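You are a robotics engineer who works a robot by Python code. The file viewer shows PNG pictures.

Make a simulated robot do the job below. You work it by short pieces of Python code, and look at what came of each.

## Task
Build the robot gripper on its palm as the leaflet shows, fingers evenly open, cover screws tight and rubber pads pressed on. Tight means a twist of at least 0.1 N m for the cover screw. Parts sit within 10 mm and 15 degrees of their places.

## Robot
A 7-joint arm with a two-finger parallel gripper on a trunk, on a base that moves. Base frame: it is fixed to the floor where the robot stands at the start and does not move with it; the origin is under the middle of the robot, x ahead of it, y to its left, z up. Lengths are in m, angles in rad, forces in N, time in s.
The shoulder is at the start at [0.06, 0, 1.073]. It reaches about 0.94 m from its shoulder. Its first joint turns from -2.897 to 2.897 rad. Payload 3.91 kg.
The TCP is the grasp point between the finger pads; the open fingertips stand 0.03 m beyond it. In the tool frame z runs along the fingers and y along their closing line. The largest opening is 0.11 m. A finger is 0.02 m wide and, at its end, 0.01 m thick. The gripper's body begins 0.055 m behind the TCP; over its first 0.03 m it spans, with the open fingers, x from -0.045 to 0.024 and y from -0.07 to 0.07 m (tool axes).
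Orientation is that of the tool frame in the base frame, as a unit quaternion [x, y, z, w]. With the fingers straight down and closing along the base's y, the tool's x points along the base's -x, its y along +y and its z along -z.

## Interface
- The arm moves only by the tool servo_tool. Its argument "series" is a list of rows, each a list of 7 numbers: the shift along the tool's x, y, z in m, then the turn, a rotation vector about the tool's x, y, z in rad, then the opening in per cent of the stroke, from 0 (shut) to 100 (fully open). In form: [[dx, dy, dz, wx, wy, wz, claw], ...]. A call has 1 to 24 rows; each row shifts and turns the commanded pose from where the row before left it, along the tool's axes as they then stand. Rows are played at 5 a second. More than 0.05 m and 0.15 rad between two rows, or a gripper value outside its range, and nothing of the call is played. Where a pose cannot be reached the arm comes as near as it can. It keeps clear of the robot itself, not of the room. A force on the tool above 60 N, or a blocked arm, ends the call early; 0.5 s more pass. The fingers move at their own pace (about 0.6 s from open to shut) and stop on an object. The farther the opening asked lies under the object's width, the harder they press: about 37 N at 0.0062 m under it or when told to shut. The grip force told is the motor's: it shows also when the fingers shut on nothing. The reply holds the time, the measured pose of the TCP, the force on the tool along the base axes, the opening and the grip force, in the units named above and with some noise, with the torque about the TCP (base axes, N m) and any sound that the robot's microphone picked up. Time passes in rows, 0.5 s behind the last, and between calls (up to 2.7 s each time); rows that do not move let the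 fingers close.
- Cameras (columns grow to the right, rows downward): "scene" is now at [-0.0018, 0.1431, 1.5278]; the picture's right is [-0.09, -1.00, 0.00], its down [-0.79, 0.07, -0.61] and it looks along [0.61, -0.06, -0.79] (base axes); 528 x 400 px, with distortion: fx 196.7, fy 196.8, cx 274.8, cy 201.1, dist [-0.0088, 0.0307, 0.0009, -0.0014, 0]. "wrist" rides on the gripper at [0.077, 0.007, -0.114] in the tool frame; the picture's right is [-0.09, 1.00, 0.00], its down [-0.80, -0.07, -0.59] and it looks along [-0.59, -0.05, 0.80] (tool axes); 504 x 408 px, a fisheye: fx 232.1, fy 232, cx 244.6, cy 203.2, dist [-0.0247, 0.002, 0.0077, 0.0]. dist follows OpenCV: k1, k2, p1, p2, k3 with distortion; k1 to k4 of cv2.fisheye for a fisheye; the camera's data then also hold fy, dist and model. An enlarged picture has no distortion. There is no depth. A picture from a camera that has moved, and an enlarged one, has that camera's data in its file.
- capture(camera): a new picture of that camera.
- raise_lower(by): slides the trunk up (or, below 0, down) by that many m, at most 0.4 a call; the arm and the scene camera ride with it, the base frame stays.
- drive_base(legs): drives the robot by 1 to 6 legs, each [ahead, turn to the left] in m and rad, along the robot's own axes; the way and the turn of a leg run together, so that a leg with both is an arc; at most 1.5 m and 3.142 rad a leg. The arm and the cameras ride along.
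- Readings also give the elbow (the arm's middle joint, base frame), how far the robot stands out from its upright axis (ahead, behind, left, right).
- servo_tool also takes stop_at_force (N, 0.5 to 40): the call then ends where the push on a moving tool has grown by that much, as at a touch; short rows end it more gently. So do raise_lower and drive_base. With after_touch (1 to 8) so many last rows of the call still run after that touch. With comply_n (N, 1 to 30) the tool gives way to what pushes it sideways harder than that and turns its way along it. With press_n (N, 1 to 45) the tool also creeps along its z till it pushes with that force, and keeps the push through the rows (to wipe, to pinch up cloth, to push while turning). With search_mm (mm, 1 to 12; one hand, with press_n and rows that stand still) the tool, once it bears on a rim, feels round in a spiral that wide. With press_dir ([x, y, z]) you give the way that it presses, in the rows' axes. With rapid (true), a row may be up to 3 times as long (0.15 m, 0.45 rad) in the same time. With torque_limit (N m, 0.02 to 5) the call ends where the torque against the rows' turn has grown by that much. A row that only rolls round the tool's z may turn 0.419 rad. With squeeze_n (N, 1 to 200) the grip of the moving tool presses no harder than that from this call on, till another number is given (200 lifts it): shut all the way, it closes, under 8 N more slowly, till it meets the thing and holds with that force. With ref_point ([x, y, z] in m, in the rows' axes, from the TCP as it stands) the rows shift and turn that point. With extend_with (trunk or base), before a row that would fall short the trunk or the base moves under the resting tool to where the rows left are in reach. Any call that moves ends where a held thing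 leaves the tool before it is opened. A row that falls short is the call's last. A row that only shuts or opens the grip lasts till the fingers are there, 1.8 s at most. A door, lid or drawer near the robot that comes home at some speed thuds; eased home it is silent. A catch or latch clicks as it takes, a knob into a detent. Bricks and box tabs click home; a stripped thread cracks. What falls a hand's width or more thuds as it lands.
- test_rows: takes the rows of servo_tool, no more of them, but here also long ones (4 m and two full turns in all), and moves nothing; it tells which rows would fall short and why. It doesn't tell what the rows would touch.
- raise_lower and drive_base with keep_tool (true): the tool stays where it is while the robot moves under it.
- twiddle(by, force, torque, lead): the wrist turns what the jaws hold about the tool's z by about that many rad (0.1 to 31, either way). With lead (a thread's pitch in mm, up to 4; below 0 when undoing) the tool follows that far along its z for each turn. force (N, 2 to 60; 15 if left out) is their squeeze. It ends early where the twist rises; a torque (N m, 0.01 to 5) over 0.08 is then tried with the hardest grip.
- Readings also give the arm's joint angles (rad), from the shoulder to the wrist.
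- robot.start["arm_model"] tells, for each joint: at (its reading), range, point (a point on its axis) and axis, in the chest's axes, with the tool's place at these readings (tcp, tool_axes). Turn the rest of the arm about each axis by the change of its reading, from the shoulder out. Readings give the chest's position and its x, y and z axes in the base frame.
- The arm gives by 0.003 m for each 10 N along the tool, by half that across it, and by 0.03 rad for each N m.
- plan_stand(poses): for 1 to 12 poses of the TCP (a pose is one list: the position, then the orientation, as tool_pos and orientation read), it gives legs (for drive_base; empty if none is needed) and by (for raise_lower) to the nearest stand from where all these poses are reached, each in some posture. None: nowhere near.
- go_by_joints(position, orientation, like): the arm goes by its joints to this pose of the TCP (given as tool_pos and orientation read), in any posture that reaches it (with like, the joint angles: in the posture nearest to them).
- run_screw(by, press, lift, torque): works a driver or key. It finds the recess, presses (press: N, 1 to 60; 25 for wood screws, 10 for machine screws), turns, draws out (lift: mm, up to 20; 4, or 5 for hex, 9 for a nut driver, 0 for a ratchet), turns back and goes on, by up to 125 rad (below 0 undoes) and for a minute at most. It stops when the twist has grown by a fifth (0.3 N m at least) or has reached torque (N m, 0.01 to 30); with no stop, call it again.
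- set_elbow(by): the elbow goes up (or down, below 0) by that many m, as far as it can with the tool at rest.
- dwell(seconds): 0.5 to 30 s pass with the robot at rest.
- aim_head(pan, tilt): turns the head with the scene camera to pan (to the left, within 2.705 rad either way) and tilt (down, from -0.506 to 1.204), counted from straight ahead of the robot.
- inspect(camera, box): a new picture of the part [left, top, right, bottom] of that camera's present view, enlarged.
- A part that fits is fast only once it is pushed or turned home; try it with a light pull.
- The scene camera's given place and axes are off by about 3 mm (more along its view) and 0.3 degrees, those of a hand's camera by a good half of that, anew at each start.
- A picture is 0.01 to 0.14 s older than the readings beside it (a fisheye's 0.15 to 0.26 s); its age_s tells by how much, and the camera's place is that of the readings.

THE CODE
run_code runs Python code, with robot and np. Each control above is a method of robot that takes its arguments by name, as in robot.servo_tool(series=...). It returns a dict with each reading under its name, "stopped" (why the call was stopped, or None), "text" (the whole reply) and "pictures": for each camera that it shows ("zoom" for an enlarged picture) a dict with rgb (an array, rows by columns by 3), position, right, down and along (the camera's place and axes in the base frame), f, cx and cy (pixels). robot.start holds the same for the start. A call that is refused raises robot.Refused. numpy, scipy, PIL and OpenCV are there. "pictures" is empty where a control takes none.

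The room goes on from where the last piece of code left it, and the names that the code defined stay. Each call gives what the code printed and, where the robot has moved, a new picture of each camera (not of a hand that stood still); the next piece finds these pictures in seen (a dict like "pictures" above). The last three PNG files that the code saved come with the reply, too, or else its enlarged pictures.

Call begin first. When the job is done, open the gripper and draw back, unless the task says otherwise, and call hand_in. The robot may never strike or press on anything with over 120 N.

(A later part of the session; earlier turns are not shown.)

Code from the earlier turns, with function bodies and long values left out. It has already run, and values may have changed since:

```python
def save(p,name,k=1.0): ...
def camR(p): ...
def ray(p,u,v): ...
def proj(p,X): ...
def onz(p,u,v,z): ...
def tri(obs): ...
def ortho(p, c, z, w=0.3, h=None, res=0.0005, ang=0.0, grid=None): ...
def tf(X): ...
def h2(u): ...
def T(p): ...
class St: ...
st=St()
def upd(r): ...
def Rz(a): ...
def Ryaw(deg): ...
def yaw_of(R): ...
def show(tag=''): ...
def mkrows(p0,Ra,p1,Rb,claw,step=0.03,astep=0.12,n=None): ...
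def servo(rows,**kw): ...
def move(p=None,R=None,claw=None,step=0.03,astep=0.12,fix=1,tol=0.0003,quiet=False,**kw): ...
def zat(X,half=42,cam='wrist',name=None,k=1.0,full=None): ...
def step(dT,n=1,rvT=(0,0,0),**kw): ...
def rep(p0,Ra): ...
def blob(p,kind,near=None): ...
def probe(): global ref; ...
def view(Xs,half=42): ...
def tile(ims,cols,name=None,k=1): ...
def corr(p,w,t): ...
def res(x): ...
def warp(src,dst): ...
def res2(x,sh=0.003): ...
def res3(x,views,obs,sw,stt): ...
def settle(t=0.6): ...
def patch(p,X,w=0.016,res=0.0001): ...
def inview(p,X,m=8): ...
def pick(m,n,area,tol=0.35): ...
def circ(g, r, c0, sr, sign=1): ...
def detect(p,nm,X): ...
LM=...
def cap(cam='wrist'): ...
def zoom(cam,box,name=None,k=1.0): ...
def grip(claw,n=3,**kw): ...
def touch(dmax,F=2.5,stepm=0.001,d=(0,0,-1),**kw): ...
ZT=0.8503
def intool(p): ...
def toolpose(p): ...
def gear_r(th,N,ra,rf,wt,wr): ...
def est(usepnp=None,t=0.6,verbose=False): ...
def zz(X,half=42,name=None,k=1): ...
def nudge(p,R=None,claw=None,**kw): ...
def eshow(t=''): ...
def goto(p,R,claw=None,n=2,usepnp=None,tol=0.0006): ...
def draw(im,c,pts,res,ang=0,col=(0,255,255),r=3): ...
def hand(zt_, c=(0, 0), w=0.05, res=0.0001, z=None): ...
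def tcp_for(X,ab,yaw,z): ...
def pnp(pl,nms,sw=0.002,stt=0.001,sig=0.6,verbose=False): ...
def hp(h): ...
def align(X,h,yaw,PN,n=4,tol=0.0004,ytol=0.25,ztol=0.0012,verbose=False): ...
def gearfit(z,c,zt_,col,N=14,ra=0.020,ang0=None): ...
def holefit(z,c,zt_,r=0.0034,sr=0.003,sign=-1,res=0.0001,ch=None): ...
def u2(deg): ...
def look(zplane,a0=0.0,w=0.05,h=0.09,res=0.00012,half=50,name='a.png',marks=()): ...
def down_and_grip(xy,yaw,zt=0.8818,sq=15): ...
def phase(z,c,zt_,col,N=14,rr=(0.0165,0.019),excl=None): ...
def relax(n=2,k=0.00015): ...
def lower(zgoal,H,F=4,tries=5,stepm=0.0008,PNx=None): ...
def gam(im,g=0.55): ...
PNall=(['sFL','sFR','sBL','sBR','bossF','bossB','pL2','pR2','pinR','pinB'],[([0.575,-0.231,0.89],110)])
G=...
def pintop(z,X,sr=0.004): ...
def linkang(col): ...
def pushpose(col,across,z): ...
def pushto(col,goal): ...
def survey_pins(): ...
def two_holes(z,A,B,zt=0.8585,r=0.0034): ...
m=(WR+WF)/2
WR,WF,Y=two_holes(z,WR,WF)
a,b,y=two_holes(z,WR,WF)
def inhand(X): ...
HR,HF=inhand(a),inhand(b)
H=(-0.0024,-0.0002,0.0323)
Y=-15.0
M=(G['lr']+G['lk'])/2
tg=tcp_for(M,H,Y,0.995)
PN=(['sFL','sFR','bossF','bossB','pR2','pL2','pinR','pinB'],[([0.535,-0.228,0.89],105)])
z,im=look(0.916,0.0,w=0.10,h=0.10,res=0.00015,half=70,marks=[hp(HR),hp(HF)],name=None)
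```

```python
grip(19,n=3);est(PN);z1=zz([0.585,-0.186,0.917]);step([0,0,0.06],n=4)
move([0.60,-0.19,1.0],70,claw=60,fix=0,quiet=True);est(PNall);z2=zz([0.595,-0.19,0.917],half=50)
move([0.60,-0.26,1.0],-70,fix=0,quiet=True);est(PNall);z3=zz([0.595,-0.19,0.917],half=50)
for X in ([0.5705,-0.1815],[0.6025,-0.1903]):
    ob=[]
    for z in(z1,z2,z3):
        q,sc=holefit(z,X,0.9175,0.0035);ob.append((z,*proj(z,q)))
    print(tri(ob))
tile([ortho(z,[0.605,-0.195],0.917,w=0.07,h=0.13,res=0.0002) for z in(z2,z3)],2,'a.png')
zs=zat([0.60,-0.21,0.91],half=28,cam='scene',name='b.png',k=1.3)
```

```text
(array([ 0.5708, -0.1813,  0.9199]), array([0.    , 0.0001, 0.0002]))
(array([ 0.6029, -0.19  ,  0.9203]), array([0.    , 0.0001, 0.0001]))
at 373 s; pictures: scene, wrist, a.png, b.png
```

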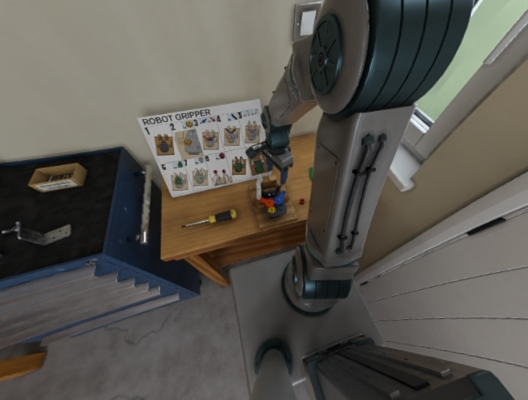

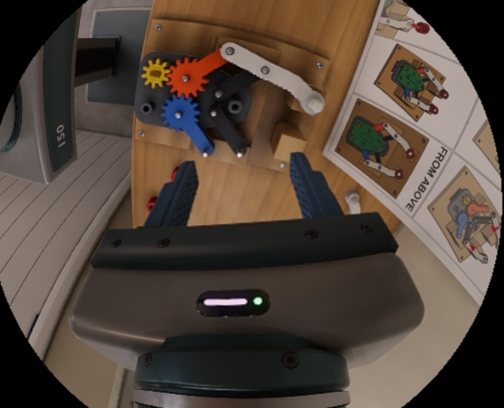

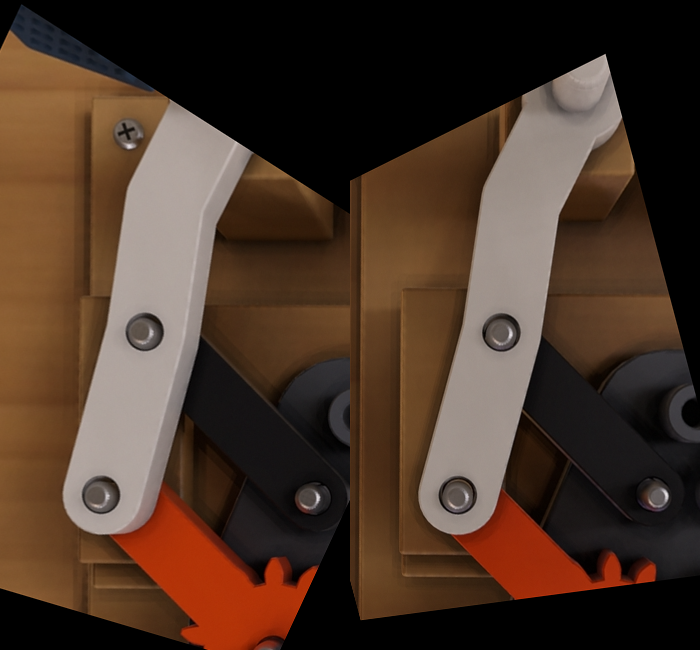

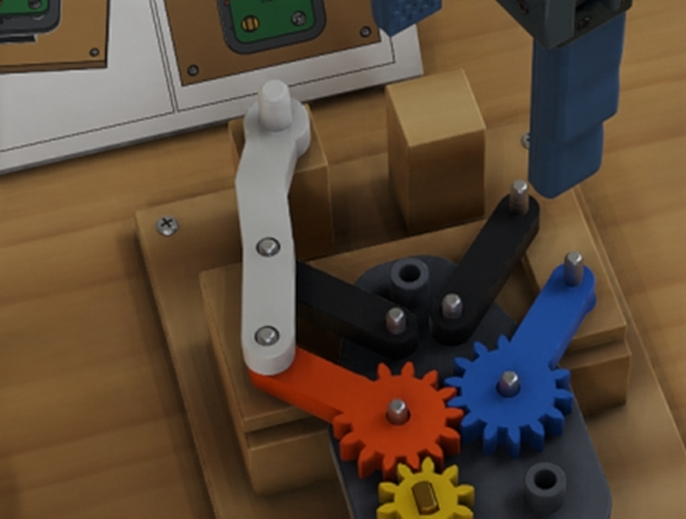

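```python
est(PNall);zr=zz([0.59,-0.276,0.915])
for n in('rb','rk'):
    X=G[n].copy();X[2]=0.9215;print(n,pintop(zr,X)[0]*1000,G[n]*1000)
WR=np.array([0.832,-0.3893,0.860]);WF=np.array([0.8145,-0.3608,0.860]);m=WR+0.019*u2(121.5)
move([0.68,-0.42,1.0],20,claw=24,fix=0,quiet=True);move([0.78,-0.43,0.98],121.5,fix=0,quiet=True)
move([m[0],m[1],0.94],121.5,fix=0,quiet=True,step=0.008,stop_at_force=6)
goto([m[0],m[1],0.905],121.5,n=1);print(st.q)
z,im=look(0.860,0.015,h=0.11,res=0.00015,half=55)
WR,WF,Y=two_holes(z,WR,WF,0.860)
```

```text
rb [ 571.1174 -279.4722  921.5   ] [ 570.8174 -279.0722  921.5   ]
rk [ 602.2687 -271.7363  921.5   ] [ 602.1687 -271.4363  921.5   ]
 est [ 820.7 -372.9  904.9] yaw 121.71 tilt [ 0.6 -0.1] F [-0.1 -0.2 -0.1] M [ 0.01 -0.02 -0.02] open 0.0261 ff 0.0
[0.663, 0.96, 0.747, 1.443, -0.714, 1.019, -1.868]
holes [ 829.8 -390.   860. ] [ 812.4 -361.7  860. ] sc 2.0 2.1 len 33.22 ang 121.58
at 386 s; pictures: scene, wrist, a.png
```

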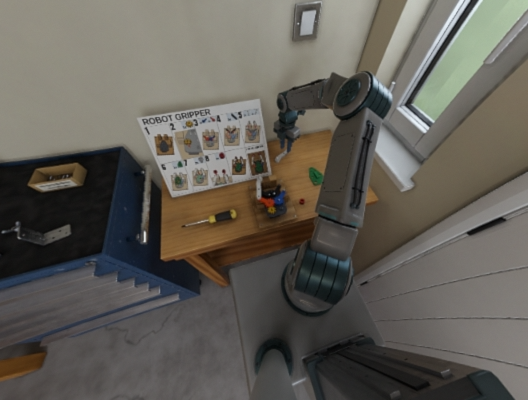

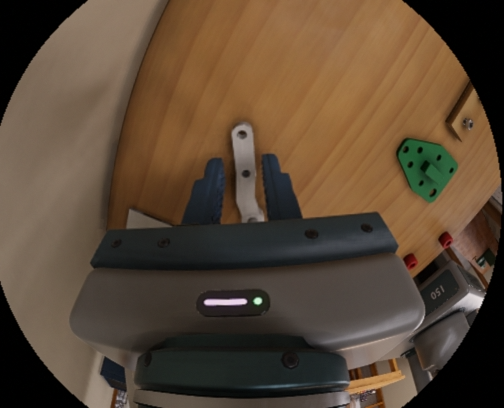

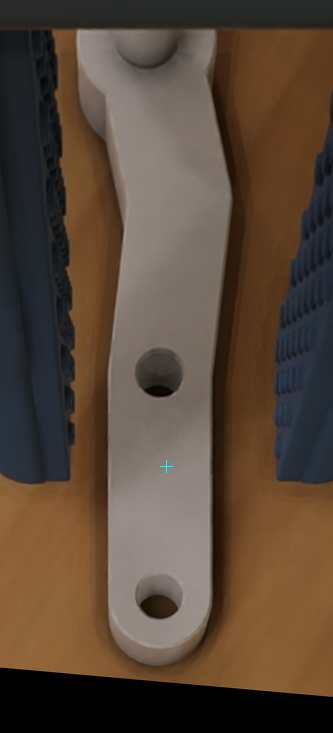

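```python
down_and_grip(WR+0.019*u2(Y),Y)
z,im=look(0.860,0.0,h=0.07,res=0.00012,half=50,name='b.png')
a,b,y=two_holes(z,WR,WF,0.860)
HR,HF=inhand(a),inhand(b);print(HR,HF,y-yaw_of(st.eR))
move(st.p+[0,-0.004,0.03],fix=0,quiet=True);move([0.79,-0.43,0.99],fix=0,quiet=True);move([0.66,-0.38,1.0],30,fix=0,quiet=True)
H=(HR+HF)/2;Y=14.8
M=(G['rb']+G['rk'])/2+[0.0001,-0.0002,0]
tg=tcp_for(M,H,Y,0.995);move(tg,Y,fix=0,quiet=True)
PN=(['sFL','sFR','bossF','bossB','pR2','pL2','pinR','pinB'],[([0.535,-0.235,0.89],105)])
align(M+[0,0,0.012],H,Y,PN,n=1)
z,im=look(0.9215,0.0,w=0.10,h=0.10,res=0.00015,half=70,marks=[hp(HR),hp(HF)],name=None);save(gam(im,0.8),'a.png')
```

```text
down est [ 821.7 -373.9  882.3] yaw 121.64 tilt [0.8 0. ] F [ 0.   0.  -0.2] M [ 0.02 -0.    0.01] open 0.0261 ff 0.0
held est [ 821.4 -373.7  882.1] yaw 121.66 tilt [0.4 0.1] F [-0.  -0.   0.4] M [ 0.02 -0.    0.  ] open 0.0145 ff 36.7
holes [ 830.8 -389.1  860. ] [ 813.2 -360.8  860. ] sc 1.6 1.7 len 33.33 ang 121.88
[-0.018   0.0001  0.0318] [0.0153 0.0002 0.0318] 0.22193194502395386
pnp [-0.4 -1.   0.7 -0.4  1.1 -0. ] [('sFL', 0.4), ('sFR', 0.4), ('bossF', 0.3), ('bossB', 0.5), ('pR2', 0.3), ('pL2', 0.1), ('pinR', 0.4), ('pinB', 0.2)]
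 err mm [ -3.04   0.67 -29.85] yaw err -0.08 tilt [-4.4  2.4] F [ 0.2 -0.1 -0.1]
 err mm [-0.04 -0.02 -0.61] yaw err 0.04 tilt [-2.1  1.6] F [ 0.2  0.2 -0.3]
at 400 s; pictures: scene, wrist, b.png, a.png
```

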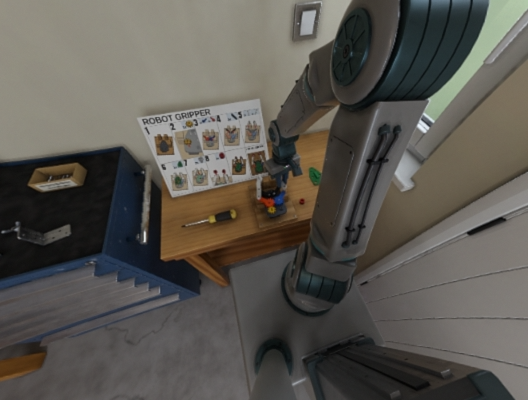

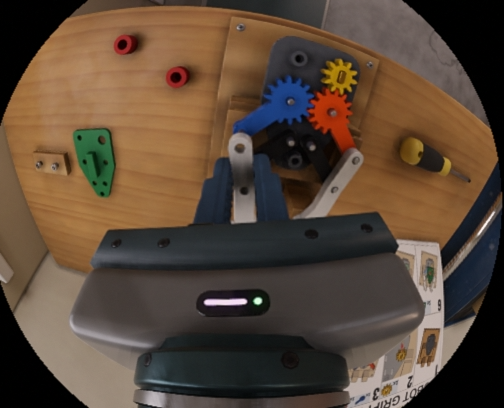

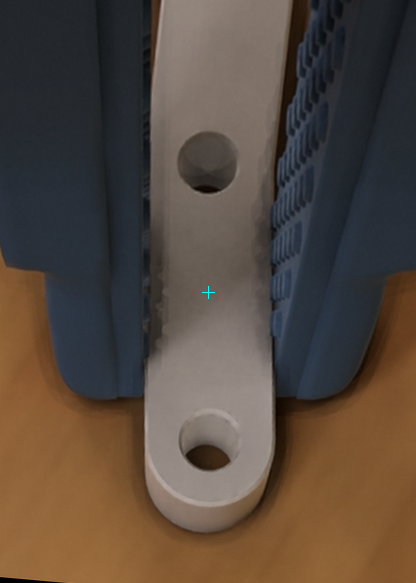

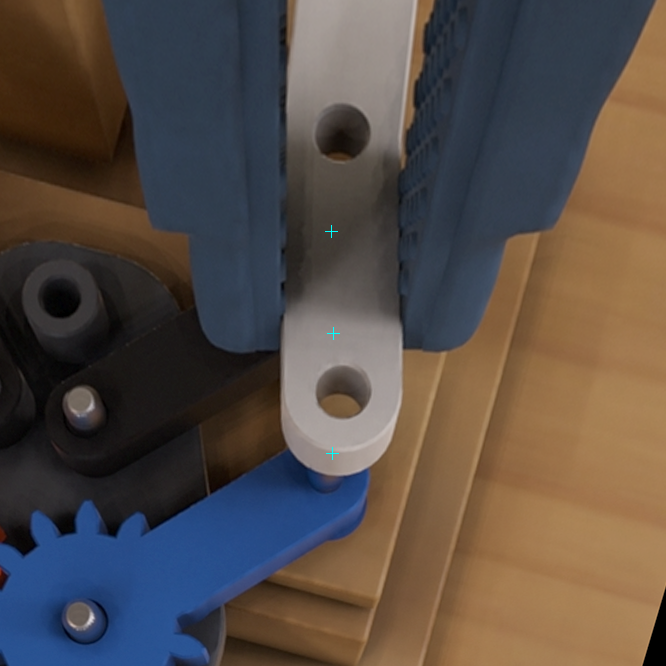

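```python
Y=14.4
align(M+[0,0,0.002],H,Y,PN,n=4,tol=0.0005)
print(lower(0.9097,H,PNx=PN))
z,im=look(0.920,0.0,w=0.10,h=0.10,res=0.00015,half=70,marks=[hp(HR),hp(HF)],name=None);save(gam(im,0.8),'a.png')
```

```text
pnp [-0.1 -0.4 -0.1 -0.3  0.1  1.3] [('sFL', 0.1), ('sFR', 0.1), ('bossF', 0.3), ('bossB', 0.4), ('pR2', 0.3), ('pL2', 0.3), ('pinR', 0.3), ('pinB', 0.4)]
 err mm [ -0.1   -0.06 -10.69] yaw err -0.36 tilt [-1.9  1.5] F [-0.2 -0.2 -0. ]
 err mm [ 0.82 -1.14  1.3 ] yaw err 0.10 tilt [ 3.1 -1.2] F [ 0.1 -0.4 -0.2]
 err mm [-0.53 -0.34 -0.11] yaw err 0.11 tilt [ 5.3 -1.2] F [ 0.4  0.  -0.2]
 err mm [ 0.61 -0.88 -0.21] yaw err 0.08 tilt [-2.4  1.5] F [0.1 0.  0.1]
 err mm [0.61 0.21 0.16] yaw err 0.05 tilt [-4.6  2. ] F [ 0.1 -0.1 -0.5]
  stop [ 587.1 -276.9  921.7] F [-0.1 -0.3  0.9] M [ 0.01  0.02 -0.01]
  stop [ 586.8 -276.7  921.7] F [-0.1  0.2  0.2] M [-0.02 -0.01  0.01]
False
at 409 s; pictures: scene, wrist, a.png
```

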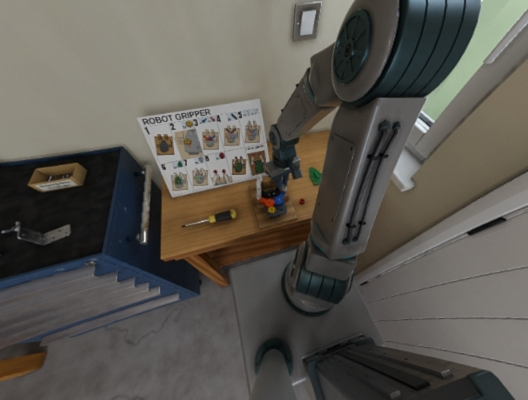

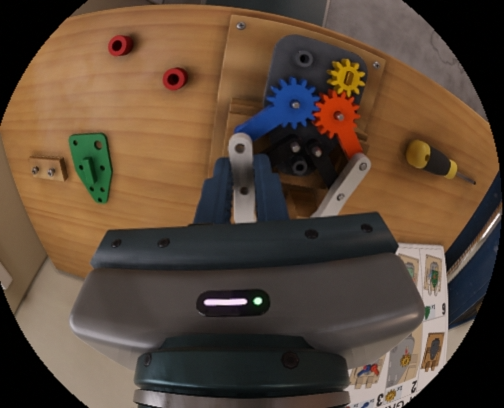

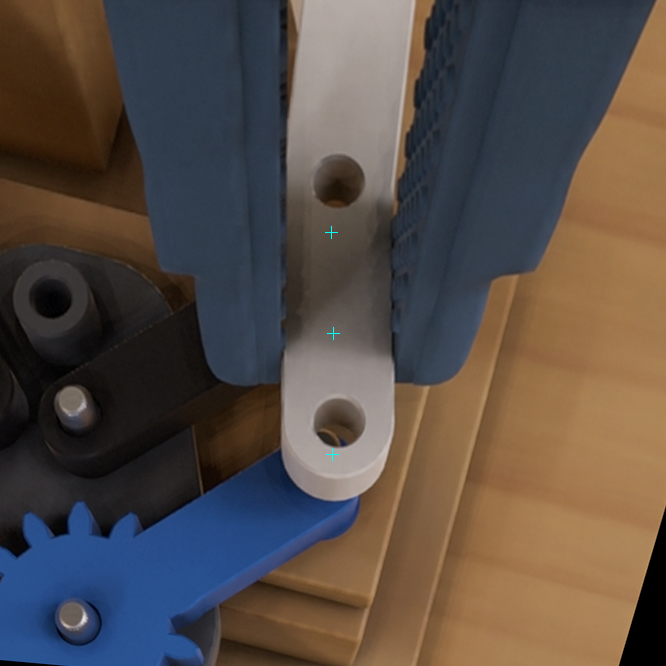

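```python
step([0,0,0.0012])
align(M+[0,0.0003,0.001],H,Y,PN,n=4,tol=0.0005,ztol=0.0008,ytol=0.5)
z,im=look(0.9215,0.0,w=0.04,h=0.07,res=0.0001,half=42,marks=[hp(HR),hp(HF)],name=None)
print(lower(0.9097,H,PNx=PN))
z,im2=look(0.920,0.0,w=0.04,h=0.07,res=0.0001,half=42,marks=[hp(HR),hp(HF)],name=None);tile([gam(im,0.8),gam(im2,0.8)],2,'a.png');
```

```text
pnp [-0.3 -0.9 -0.6 -1.   0.4  0.3] [('sFL', 0.3), ('sFR', 0.2), ('bossF', 0.4), ('bossB', 0.4), ('pR2', 0.3), ('pL2', 0.1), ('pinR', 0.6), ('pinB', 0.3)]
 err mm [ 0.24  1.3  -0.57] yaw err 0.12 tilt [-4.6  2. ] F [-0.  -0.  -0.4]
 err mm [-0.09  0.26 -0.45] yaw err 0.12 tilt [-4.1  0.8] F [ 0.2  0.3 -0.1]
  stop [ 586.4 -275.8  910.4] F [-0.1  0.2  0.6] M [-0.01 -0.07  0.01]
True
at 416 s; pictures: scene, wrist, a.png
```

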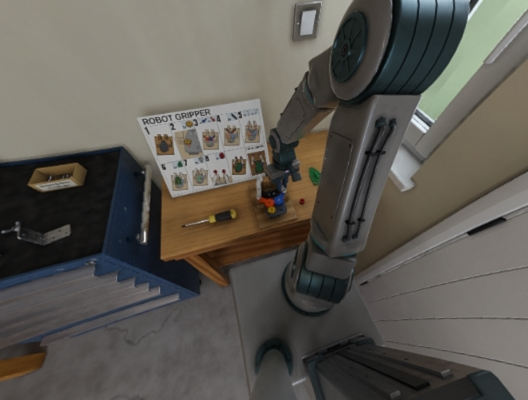

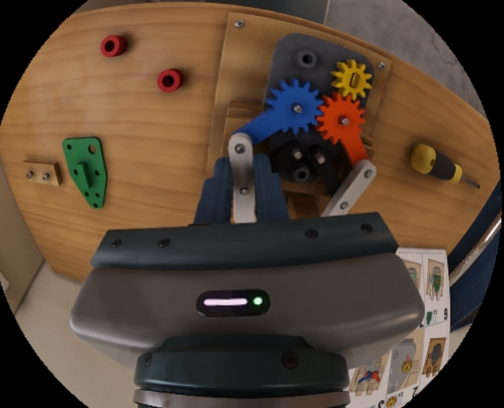

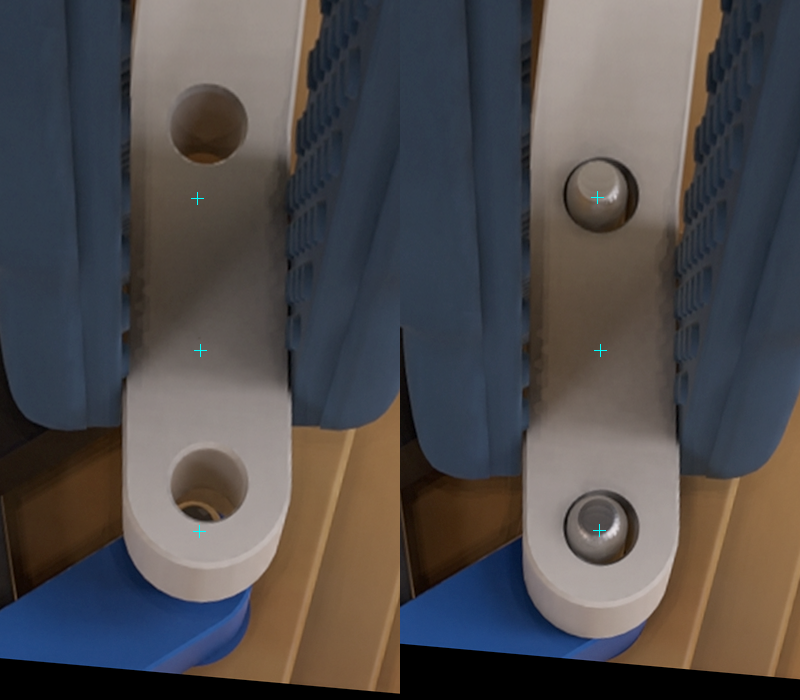

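```python
grip(19,n=3);step([0,0,0.06],n=4)
move([0.66,-0.42,0.98],3.4,claw=22,fix=0,quiet=True)
CR=np.array([0.6443,-0.4384,0.8545]);CB=np.array([0.6464,-0.4734,0.8545]);CM=(CR+CB)/2
goto([0.70,-0.456,0.94],3.4,n=0);zc1=zz(CM+[0.01,0,0],half=75)
goto([CM[0]+0.003,CM[1],0.925],3.4,n=0);zc2=zz(CM+[0.005,0,0],half=75)
tile([ortho(z,CM+[0.005,0,0],0.8545,w=0.075,h=0.125,res=0.00016,ang=np.radians(3.4)) for z in(zc1,zc2)],2,'a.png')
for X in (CR,CB,CM+0.032*u2(3.4)+0.009*u2(93.4),CM+0.032*u2(3.4)-0.009*u2(93.4)):
    print([np.round(holefit(z,X,0.8545,0.0036,sign=1,ch=0)[0]*1000,1) for z in(zc1,zc2)])
```

```text
est [ 701.1 -456.5  938.9] yaw 3.70 tilt [ 4.8 -1.7] F [0.1 0.3 0. ] M [-0.02 -0.03  0.  ] open 0.0244 ff 0.1
 est [ 648.4 -453.9  922.4] yaw 3.20 tilt [-4.7  2.3] F [-0.  -0.5 -0.3] M [ 0.04 -0.    0.01] open 0.0244 ff 0.0
[array([ 644.1, -437.6,  854.5]), array([ 643.4, -438.7,  854.5])]
[array([ 646.2, -472.7,  854.5]), array([ 645.5, -472.9,  854.5])]
[array([ 675.9, -445.6,  854.5]), array([ 675. , -444.2,  854.5])]
[array([ 676.9, -463.3,  854.5]), array([ 676.2, -462.2,  854.5])]
at 423 s; pictures: scene, wrist, a.png
```

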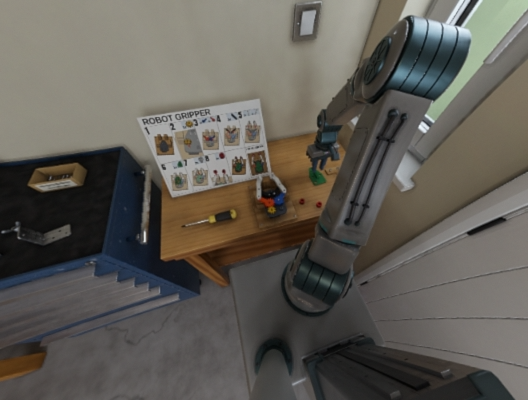

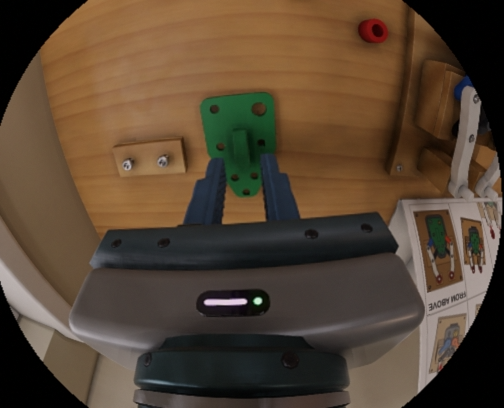

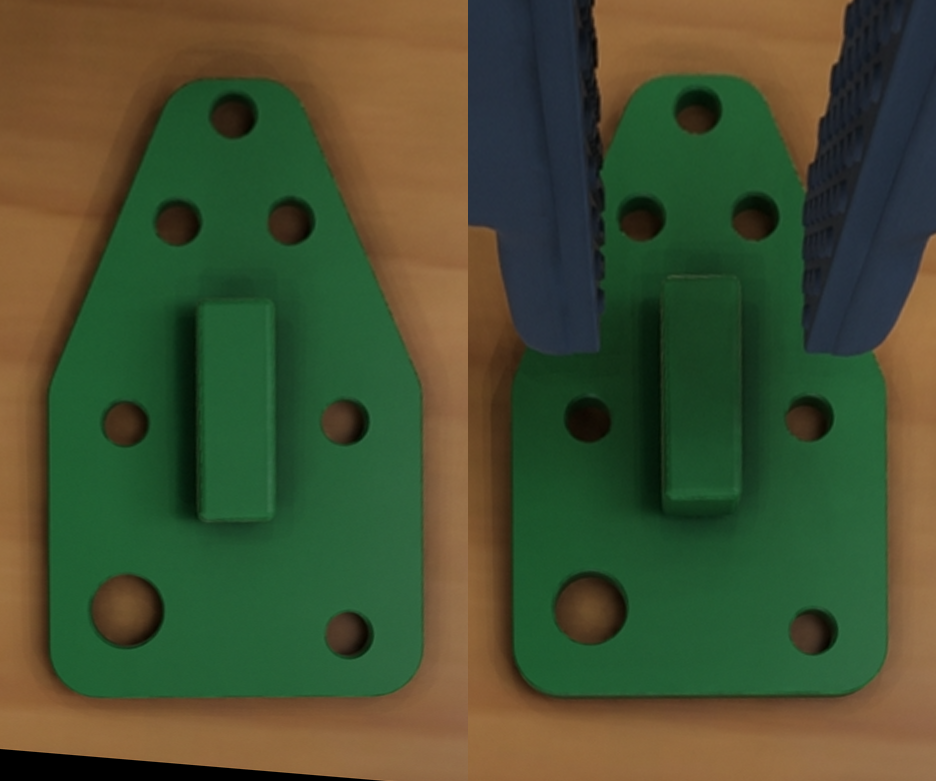

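```python
CM=np.array([0.6448,-0.4555,0.8545])
goto([CM[0]+0.001,CM[1],0.905],3.8,n=1)
down_and_grip(CM+0.001*u2(3.8),3.8,zt=0.8882)
z,im=look(0.8545,-0.005,w=0.075,h=0.11,res=0.00014,half=70)
def covpts(m,y): return dict(shaft=m-0.030*u2(y)+0.0175*u2(y+90),bF=m-0.034*u2(y)-0.018*u2(y+90))
cp=covpts(CM,3.8)
a,sa=holefit(z,cp['shaft'],0.8545,0.0058,sign=1,ch=0);b,sb=holefit(z,cp['bF'],0.8545,0.0037,sign=1,ch=0)
print(inhand(a),inhand(b),sa,sb,np.linalg.norm(a-b))
a1=holefit(zc1,cp['shaft'],0.8545,0.0058,sign=1,ch=0)[0];b1=holefit(zc1,cp['bF'],0.8545,0.0037,sign=1,ch=0)[0]
r1=holefit(zc1,CR,0.8545,0.0037,sign=1,ch=0)[0];r2=holefit(zc1,CB,0.8545,0.0037,sign=1,ch=0)[0];t1=holefit(zc1,CM+0.049*u2(3.8),0.8545,0.0037,sign=1,ch=0)[0]
m1=(r1+r2)/2;y1=np.degrees(np.arctan2(*(t1-m1)[[1,0]]));print(y1,[np.round(Rz(-np.radians(y1))@(q-m1)*1000,1) for q in(a1,b1,r1,r2,t1)])
```

```text
est [ 645.  -455.5  904.6] yaw 3.63 tilt [-5.7  0.9] F [0.  0.2 0.1] M [-0.01  0.02 -0.03] open 0.0244 ff 0.1
down est [ 645.6 -455.4  889.7] yaw 4.16 tilt [ 3.8 -1.5] F [-0.  -0.1 -0.2] M [0.04 0.   0.01] open 0.0244 ff 0.1
held est [ 645.8 -455.4  889.5] yaw 4.16 tilt [ 3.3 -1.6] F [0.1 0.1 0.5] M [-0.02  0.02 -0.01] open 0.0109 ff 33.7
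[-0.0297  0.0176  0.039 ] [-0.0353 -0.016   0.0391] 1.0343251293107065 0.726462142996368 0.03414098975484465
3.0979199319040283 [array([-29.6,  18. ,   0. ]), array([-33.1, -16.9,   0. ]), array([-0.3, 16.6,  0. ]), array([  0.3, -16.6,   0. ]), array([48.1, -0. ,  0. ])]
at 430 s; pictures: scene, wrist, a.png
```

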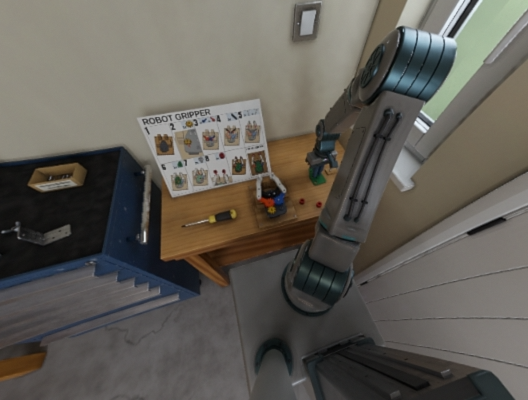

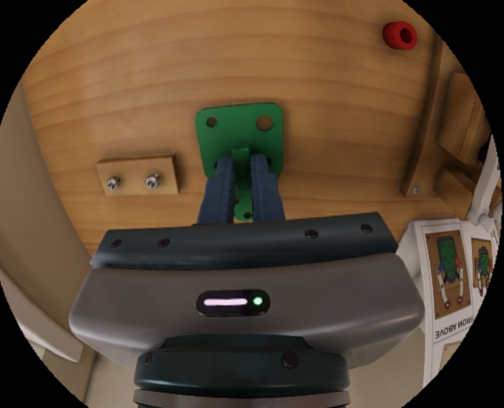

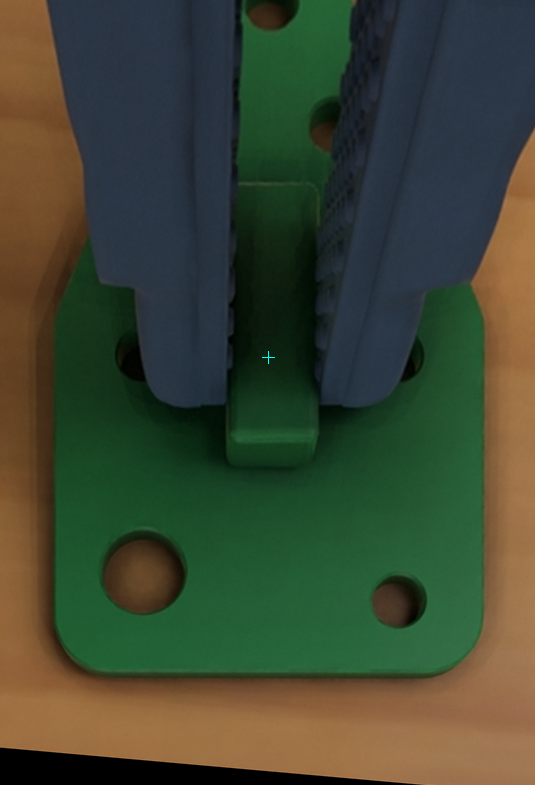

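```python
H=(0.0,-0.0002,0.0392);Y=-0.3
M=(LM['pinR']+LM['pinB'])/2;M[2]=0.9158
move(st.p+[0,0,0.11],fix=0,quiet=True)
tg=tcp_for(M,H,Y,1.0);move(tg,Y,fix=0,quiet=True)
PN=(['sFL','sFR','sBL','sBR'],[([0.52,-0.231,0.87],105)])
align(M+[0,0,0.014],H,Y,PN,n=1)
align(M+[0,0,0.0015],H,Y,PN,n=5,tol=0.0004,ztol=0.0009)
z,im=look(0.9158,0.0,w=0.12,h=0.11,res=0.00016,half=80,name=None);save(gam(im,0.8),'a.png')
zs=zat([0.55,-0.231,0.91],half=25,cam='scene',name='b.png',k=1.3)
```

```text
pnp [ 0.8 -0.7  0.1 -0.9 -1.3 -0.7] [('sFL', 0.1), ('sFR', 0.3), ('sBL', 0.1)]
 err mm [  2.08   0.49 -30.63] yaw err 0.21 tilt [1.  1.6] F [ 0.1 -0.1 -0.1]
 err mm [-0.9  -1.59  1.31] yaw err 0.26 tilt [0.9 2.3] F [ 0.1  0.1 -0. ]
pnp [ 0.  -0.3  0.1 -0.2  0.2 -0.5] [('sFL', 0.1), ('sFR', 0.2)]
 err mm [ -0.95  -1.57 -11.22] yaw err 0.26 tilt [0.9 2.3] F [-0.3 -0.1 -0.5]
 err mm [ 0.8  -0.48 -0.15] yaw err 0.25 tilt [1.2 2.4] F [ 0.4 -0.1 -0.3]
 err mm [-0.65  0.92  0.09] yaw err 0.27 tilt [-0.2  2. ] F [-0.1  0.2 -0.3]
 err mm [-0.6   0.92  0.19] yaw err -0.24 tilt [0.8 3.4] F [0.1 0.2 0.1]
 err mm [-0.88 -0.33 -0.05] yaw err -0.27 tilt [2.5 1.9] F [-0.2 -0.2 -0.1]
 err mm [0.79 0.08 0.5 ] yaw err -0.29 tilt [-0.5 -5.2] F [ 0.4  0.2 -0.2]
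at 442 s; pictures: scene, wrist, a.png, b.png
```

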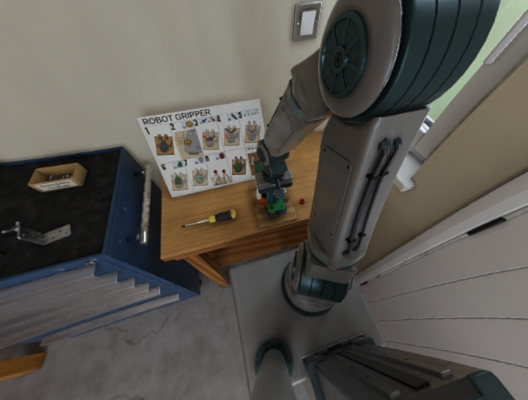

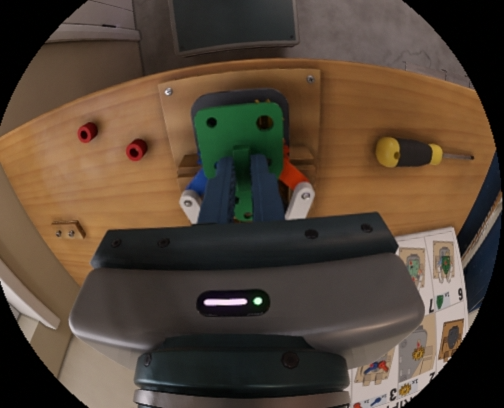

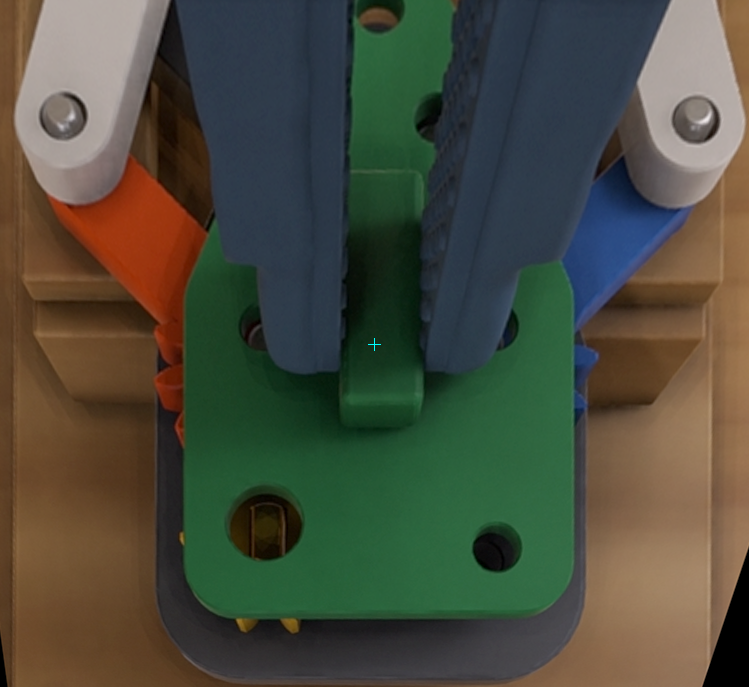

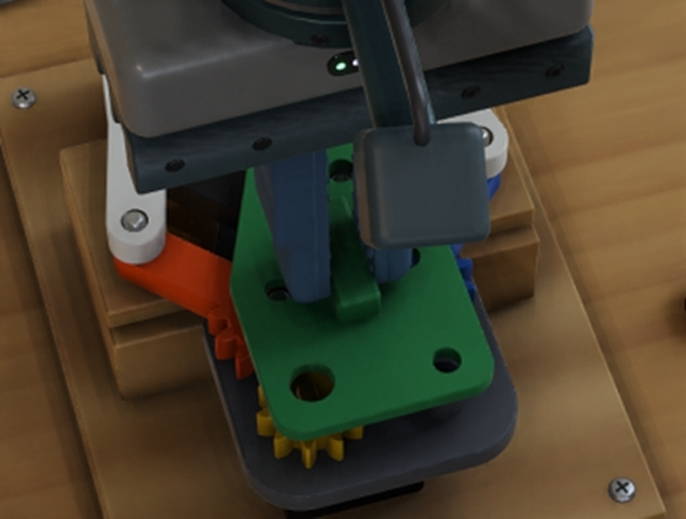

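```python
step([0.0004,0,0]);est(PN)
print(lower(0.9098,H,PNx=PN))
z,im=look(0.914,0.0,w=0.12,h=0.11,res=0.00016,half=80,name=None);save(gam(im,0.8),'a.png')
```

```text
stop [ 538.5 -230.7  910.3] F [-0.6 -0.2  0.8] M [ 0.03 -0.09 -0.01]
True
at 446 s; pictures: scene, wrist, a.png
```

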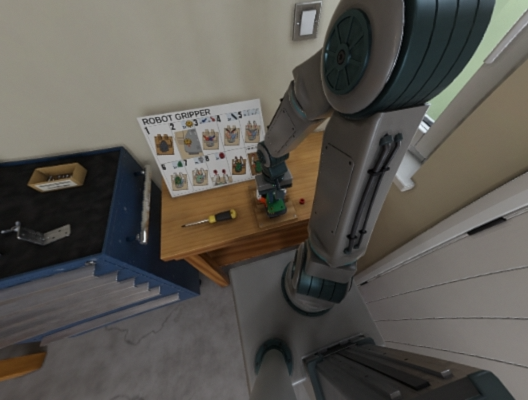

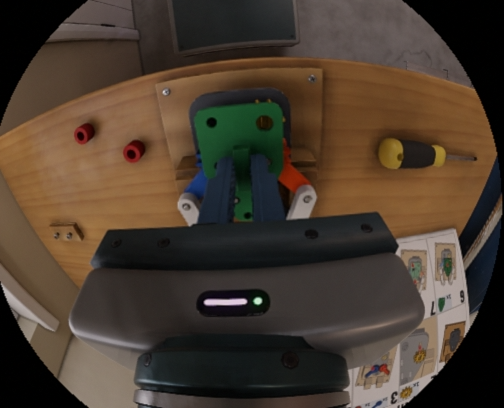

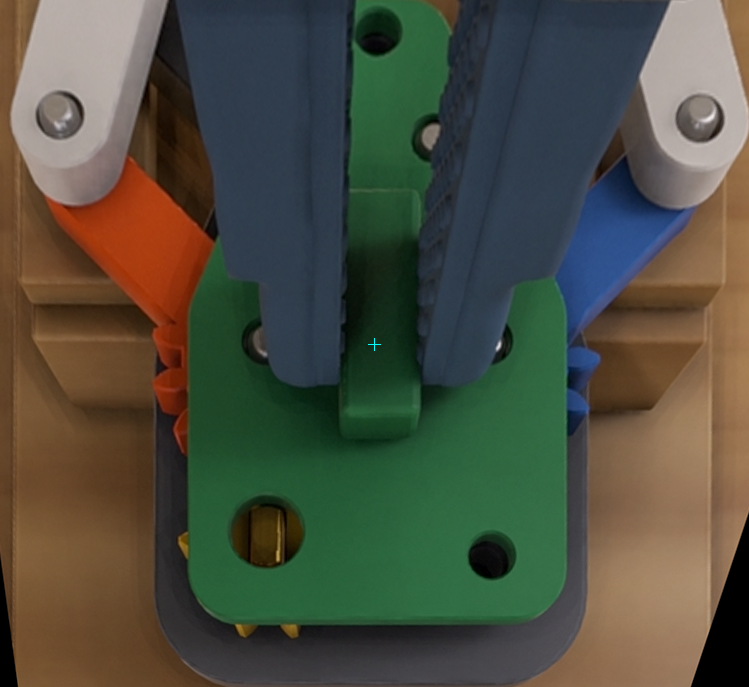

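```python
grip(16,n=3);step([0,0,0.06],n=4)
PC=(['sFL','sFR','sBL','sBR','pL2','pR2','pinR','pinB'],[([0.57,-0.231,0.89],110)])
move([0.62,-0.231,1.0],0,claw=50,fix=0,quiet=True);est(PC,verbose=True)
zt1=zz([0.585,-0.231,0.91],half=100);save(ortho(zt1,[0.585,-0.231],0.914,w=0.15,h=0.21,res=0.00028),'b.png')
SA=np.array([0.6575,-0.5285,0.868]);SB=np.array([0.6575,-0.566,0.868]);sm=(SA+SB)/2
sc=[]
for p,y in [([0.62,-0.547,0.93],0),([0.735,-0.547,0.925],0),([0.66,-0.50,0.93],-90)]:
    move([p[0],p[1],0.97],y,claw=90,fix=0,quiet=True);move(p,y,fix=0,quiet=True);est();sc.append(zz(sm,half=42))
tile([z['rgb'] for z in sc],3,'a.png',0.7)
```

```text
pnp [-0.3 -0.8  0.2 -0.4  0.4  0.4] [('sFL', 0.2), ('sFR', 0.2), ('pL2', 0.1), ('pR2', 0.2), ('pinR', 0.1), ('pinB', 0.1)]
at 462 s; pictures: scene, wrist, b.png, a.png
```

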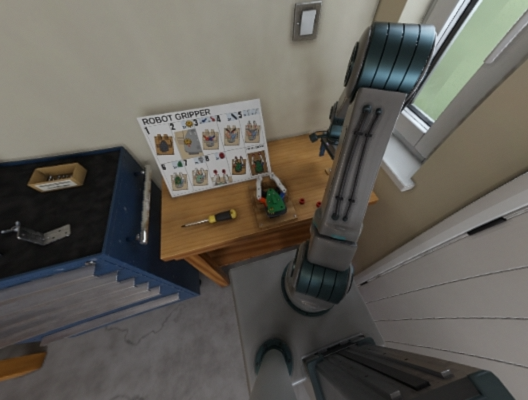

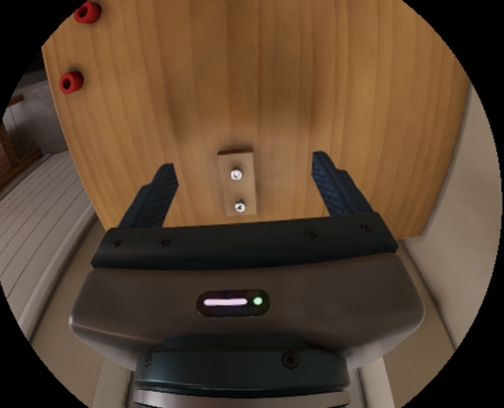

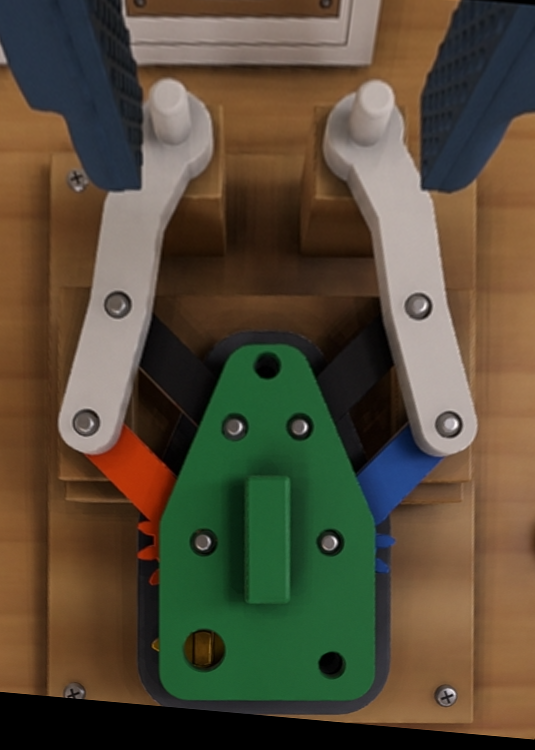

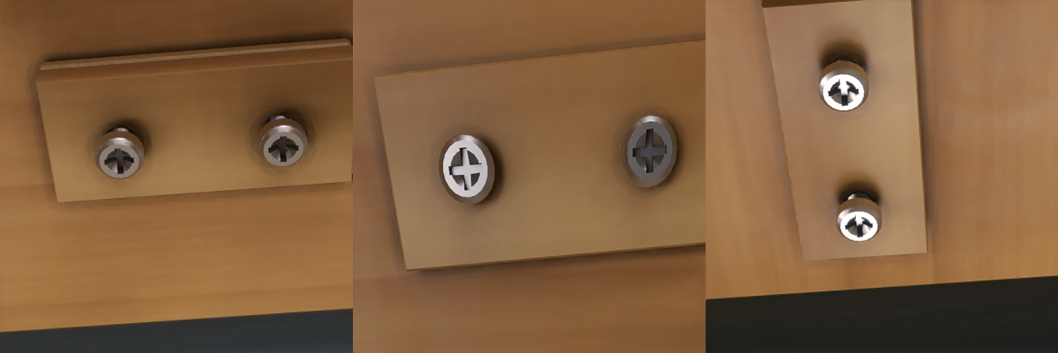

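```python
k=1/0.7
SA,e=tri([(sc[0],284*k,146*k),(sc[1],298*k,150*k),(sc[2],138*k,92*k)]);print(SA,e)
SB,e=tri([(sc[0],120*k,160*k),(sc[1],113*k,169*k),(sc[2],153*k,222*k)]);print(SB,e)
print(tri([(sc[0],37*k,82*k),(sc[1],21*k,77*k),(sc[2],98*k,260*k)]))
print(tri([(sc[0],58*k,202*k),(sc[1],54*k,270*k),(sc[2],220*k,253*k)]))
tile([patch(z,X,0.024,0.00008)[0] for X in(SA,SB) for z in sc],3,'a.png')
zs=zat(sm,half=20,cam='scene',name='b.png')
```

```text
[ 0.6508 -0.5236  0.8694] [0.0008 0.0003 0.0007]
[ 0.6509 -0.5595  0.8689] [0.0006 0.0007 0.0002]
(array([ 0.635 , -0.5763,  0.8603]), array([0.0008, 0.0004, 0.0005]))
(array([ 0.6662, -0.5764,  0.861 ]), array([0.0006, 0.0004, 0.0002]))
at 462 s; pictures: a.png, b.png
```

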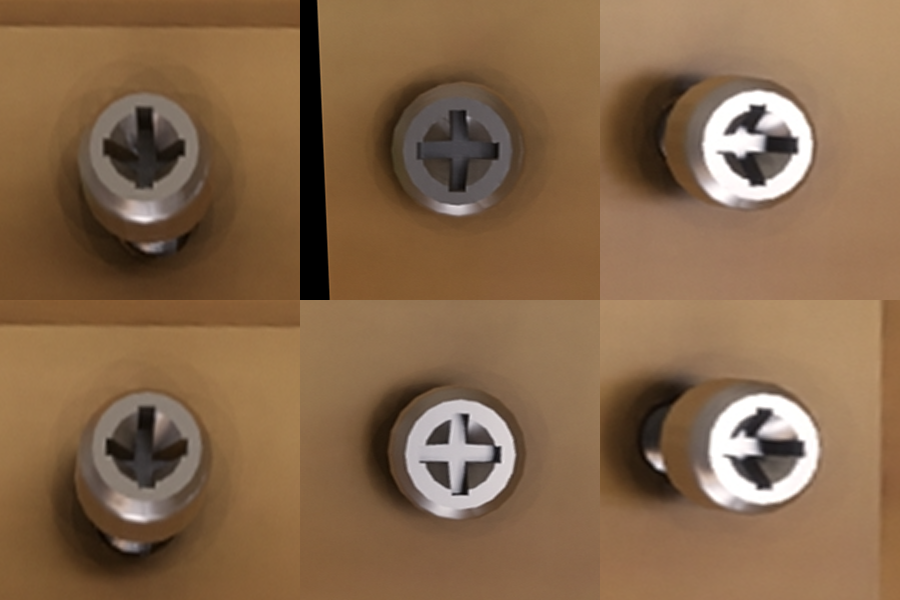

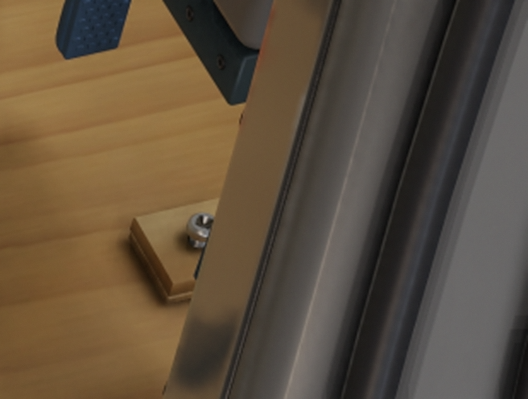

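```python
def headfit(z,X,sr=0.003):
    im,back=patch(z,X,0.02);g=im.astype(float);sat=(g[...,0]-g[...,2])/(g.sum(2)+20)*300
    c1,s1=circ(sat,43,(100,100),sr/0.0001,-1);return back(c1),s1
move([0.655,-0.52,0.96],0,claw=18,fix=0,quiet=True)
goto([SA[0],SA[1],0.912],0,n=1)
z,im=look(0.8695,0,w=0.04,h=0.04,res=0.0001,half=42,name=None)
h=headfit(z,[SA[0],SA[1],0.8695]);print(h,st.eR.T@(h[0]-st.e))
save(draw(im,st.e,[h[0]],0.0001,np.radians(yaw_of(st.eR)),col=(255,0,0)),'a.png')
```

```text
est [ 651.2 -522.3  911.7] yaw -0.03 tilt [-7.  -3.7] F [0.  0.1 0.2] M [ 0.01 -0.01  0.  ] open 0.0204 ff 0.0
(array([ 0.6513, -0.5238,  0.8695]), np.float64(1.7236557296108197)) [-0.0004 -0.0013  0.0422]
at 468 s; pictures: scene, wrist, a.png
```

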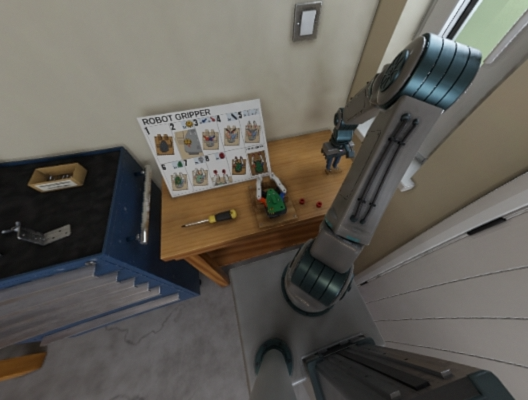

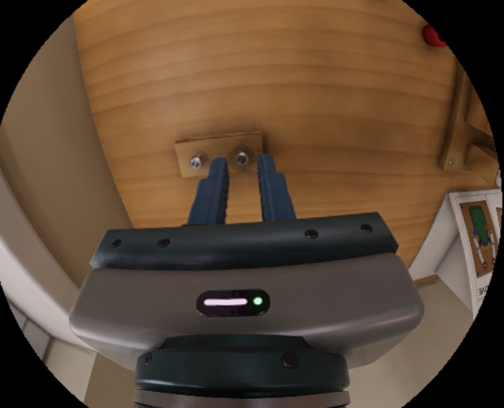

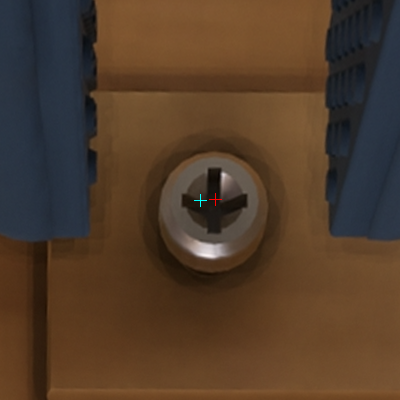

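```python
def center_on(X,ztcp,yaw,fit,n=5,tolb=0.0004,tola=0.001):
    X=np.array(X,float)
    for i in range(n+1):
        z=zz(X,half=42);X=fit(z,X)[0];t=st.eR.T@(X-st.e);print('  off a,b %.2f %.2f z %.1f'%(-t[0]*1000,t[1]*1000,st.e[2]*1000),'tilt',np.round(st.eR[:2,2]*1000,1))
        if i==n or (abs(t[1])<tolb and abs(t[0])<tola and abs(st.e[2]-ztcp)<0.0007): return X,z
        nudge([X[0],X[1],ztcp],yaw if (np.linalg.norm(st.eR[:2,2])>0.006 or abs(yaw_of(st.eR)-yaw)>1) else None);est()
X,z=center_on([SA[0],SA[1],0.8695],0.8935,0,headfit)
grip(0,n=1,squeeze_n=8);show();grip(0,n=3,squeeze_n=200);est();eshow()
z,im=look(0.8695,0,w=0.04,h=0.04,res=0.0001,half=42,name=None);zheld=st.e[2]-0.8695
h=headfit(z,X);print(h,st.eR.T@(h[0]-st.e))
r=step([0,0,0.016],n=8,stop_at_force=5);print(r['stopped']);step([0,0,0.02]);est();eshow()
z2,im2=look(st.e[2]-zheld,0,w=0.04,h=0.04,res=0.0001,half=42,name=None);tile([im,im2],2,'a.png');
```

```text
off a,b 0.46 -1.32 z 911.7 tilt [-7.  -3.7]
  off a,b 1.52 -0.82 z 895.2 tilt [4.1 2.1]
  off a,b -0.79 -0.03 z 892.8 tilt [3.9 0.7]
  off a,b -0.75 -0.05 z 892.8 tilt [4.  0.7]
 p [ 0.6533 -0.5246  0.8934] yaw -0.00 zax [ 0.0019 -0.0005 -1.    ] F [-0.1  0.2  0.3] M [0.   0.02 0.  ] open 0.0102 ff 7.6 stop None
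 est [ 653.  -524.   893.2] yaw -0.01 tilt [2.3 0.2] F [0.2 0.2 0.2] M [0.01 0.03 0.02] open 0.0099 ff 36.7
(array([ 0.6525, -0.5242,  0.8695]), np.float64(1.4287812385024818)) [ 0.0005 -0.0003  0.0237]
None
 est [ 652.5 -523.6  930.7] yaw 0.03 tilt [2.5 1.7] F [-0.1 -0.2  0. ] M [-0.01  0.03 -0.03] open 0.0099 ff 36.7
at 477 s; pictures: scene, wrist, a.png
```

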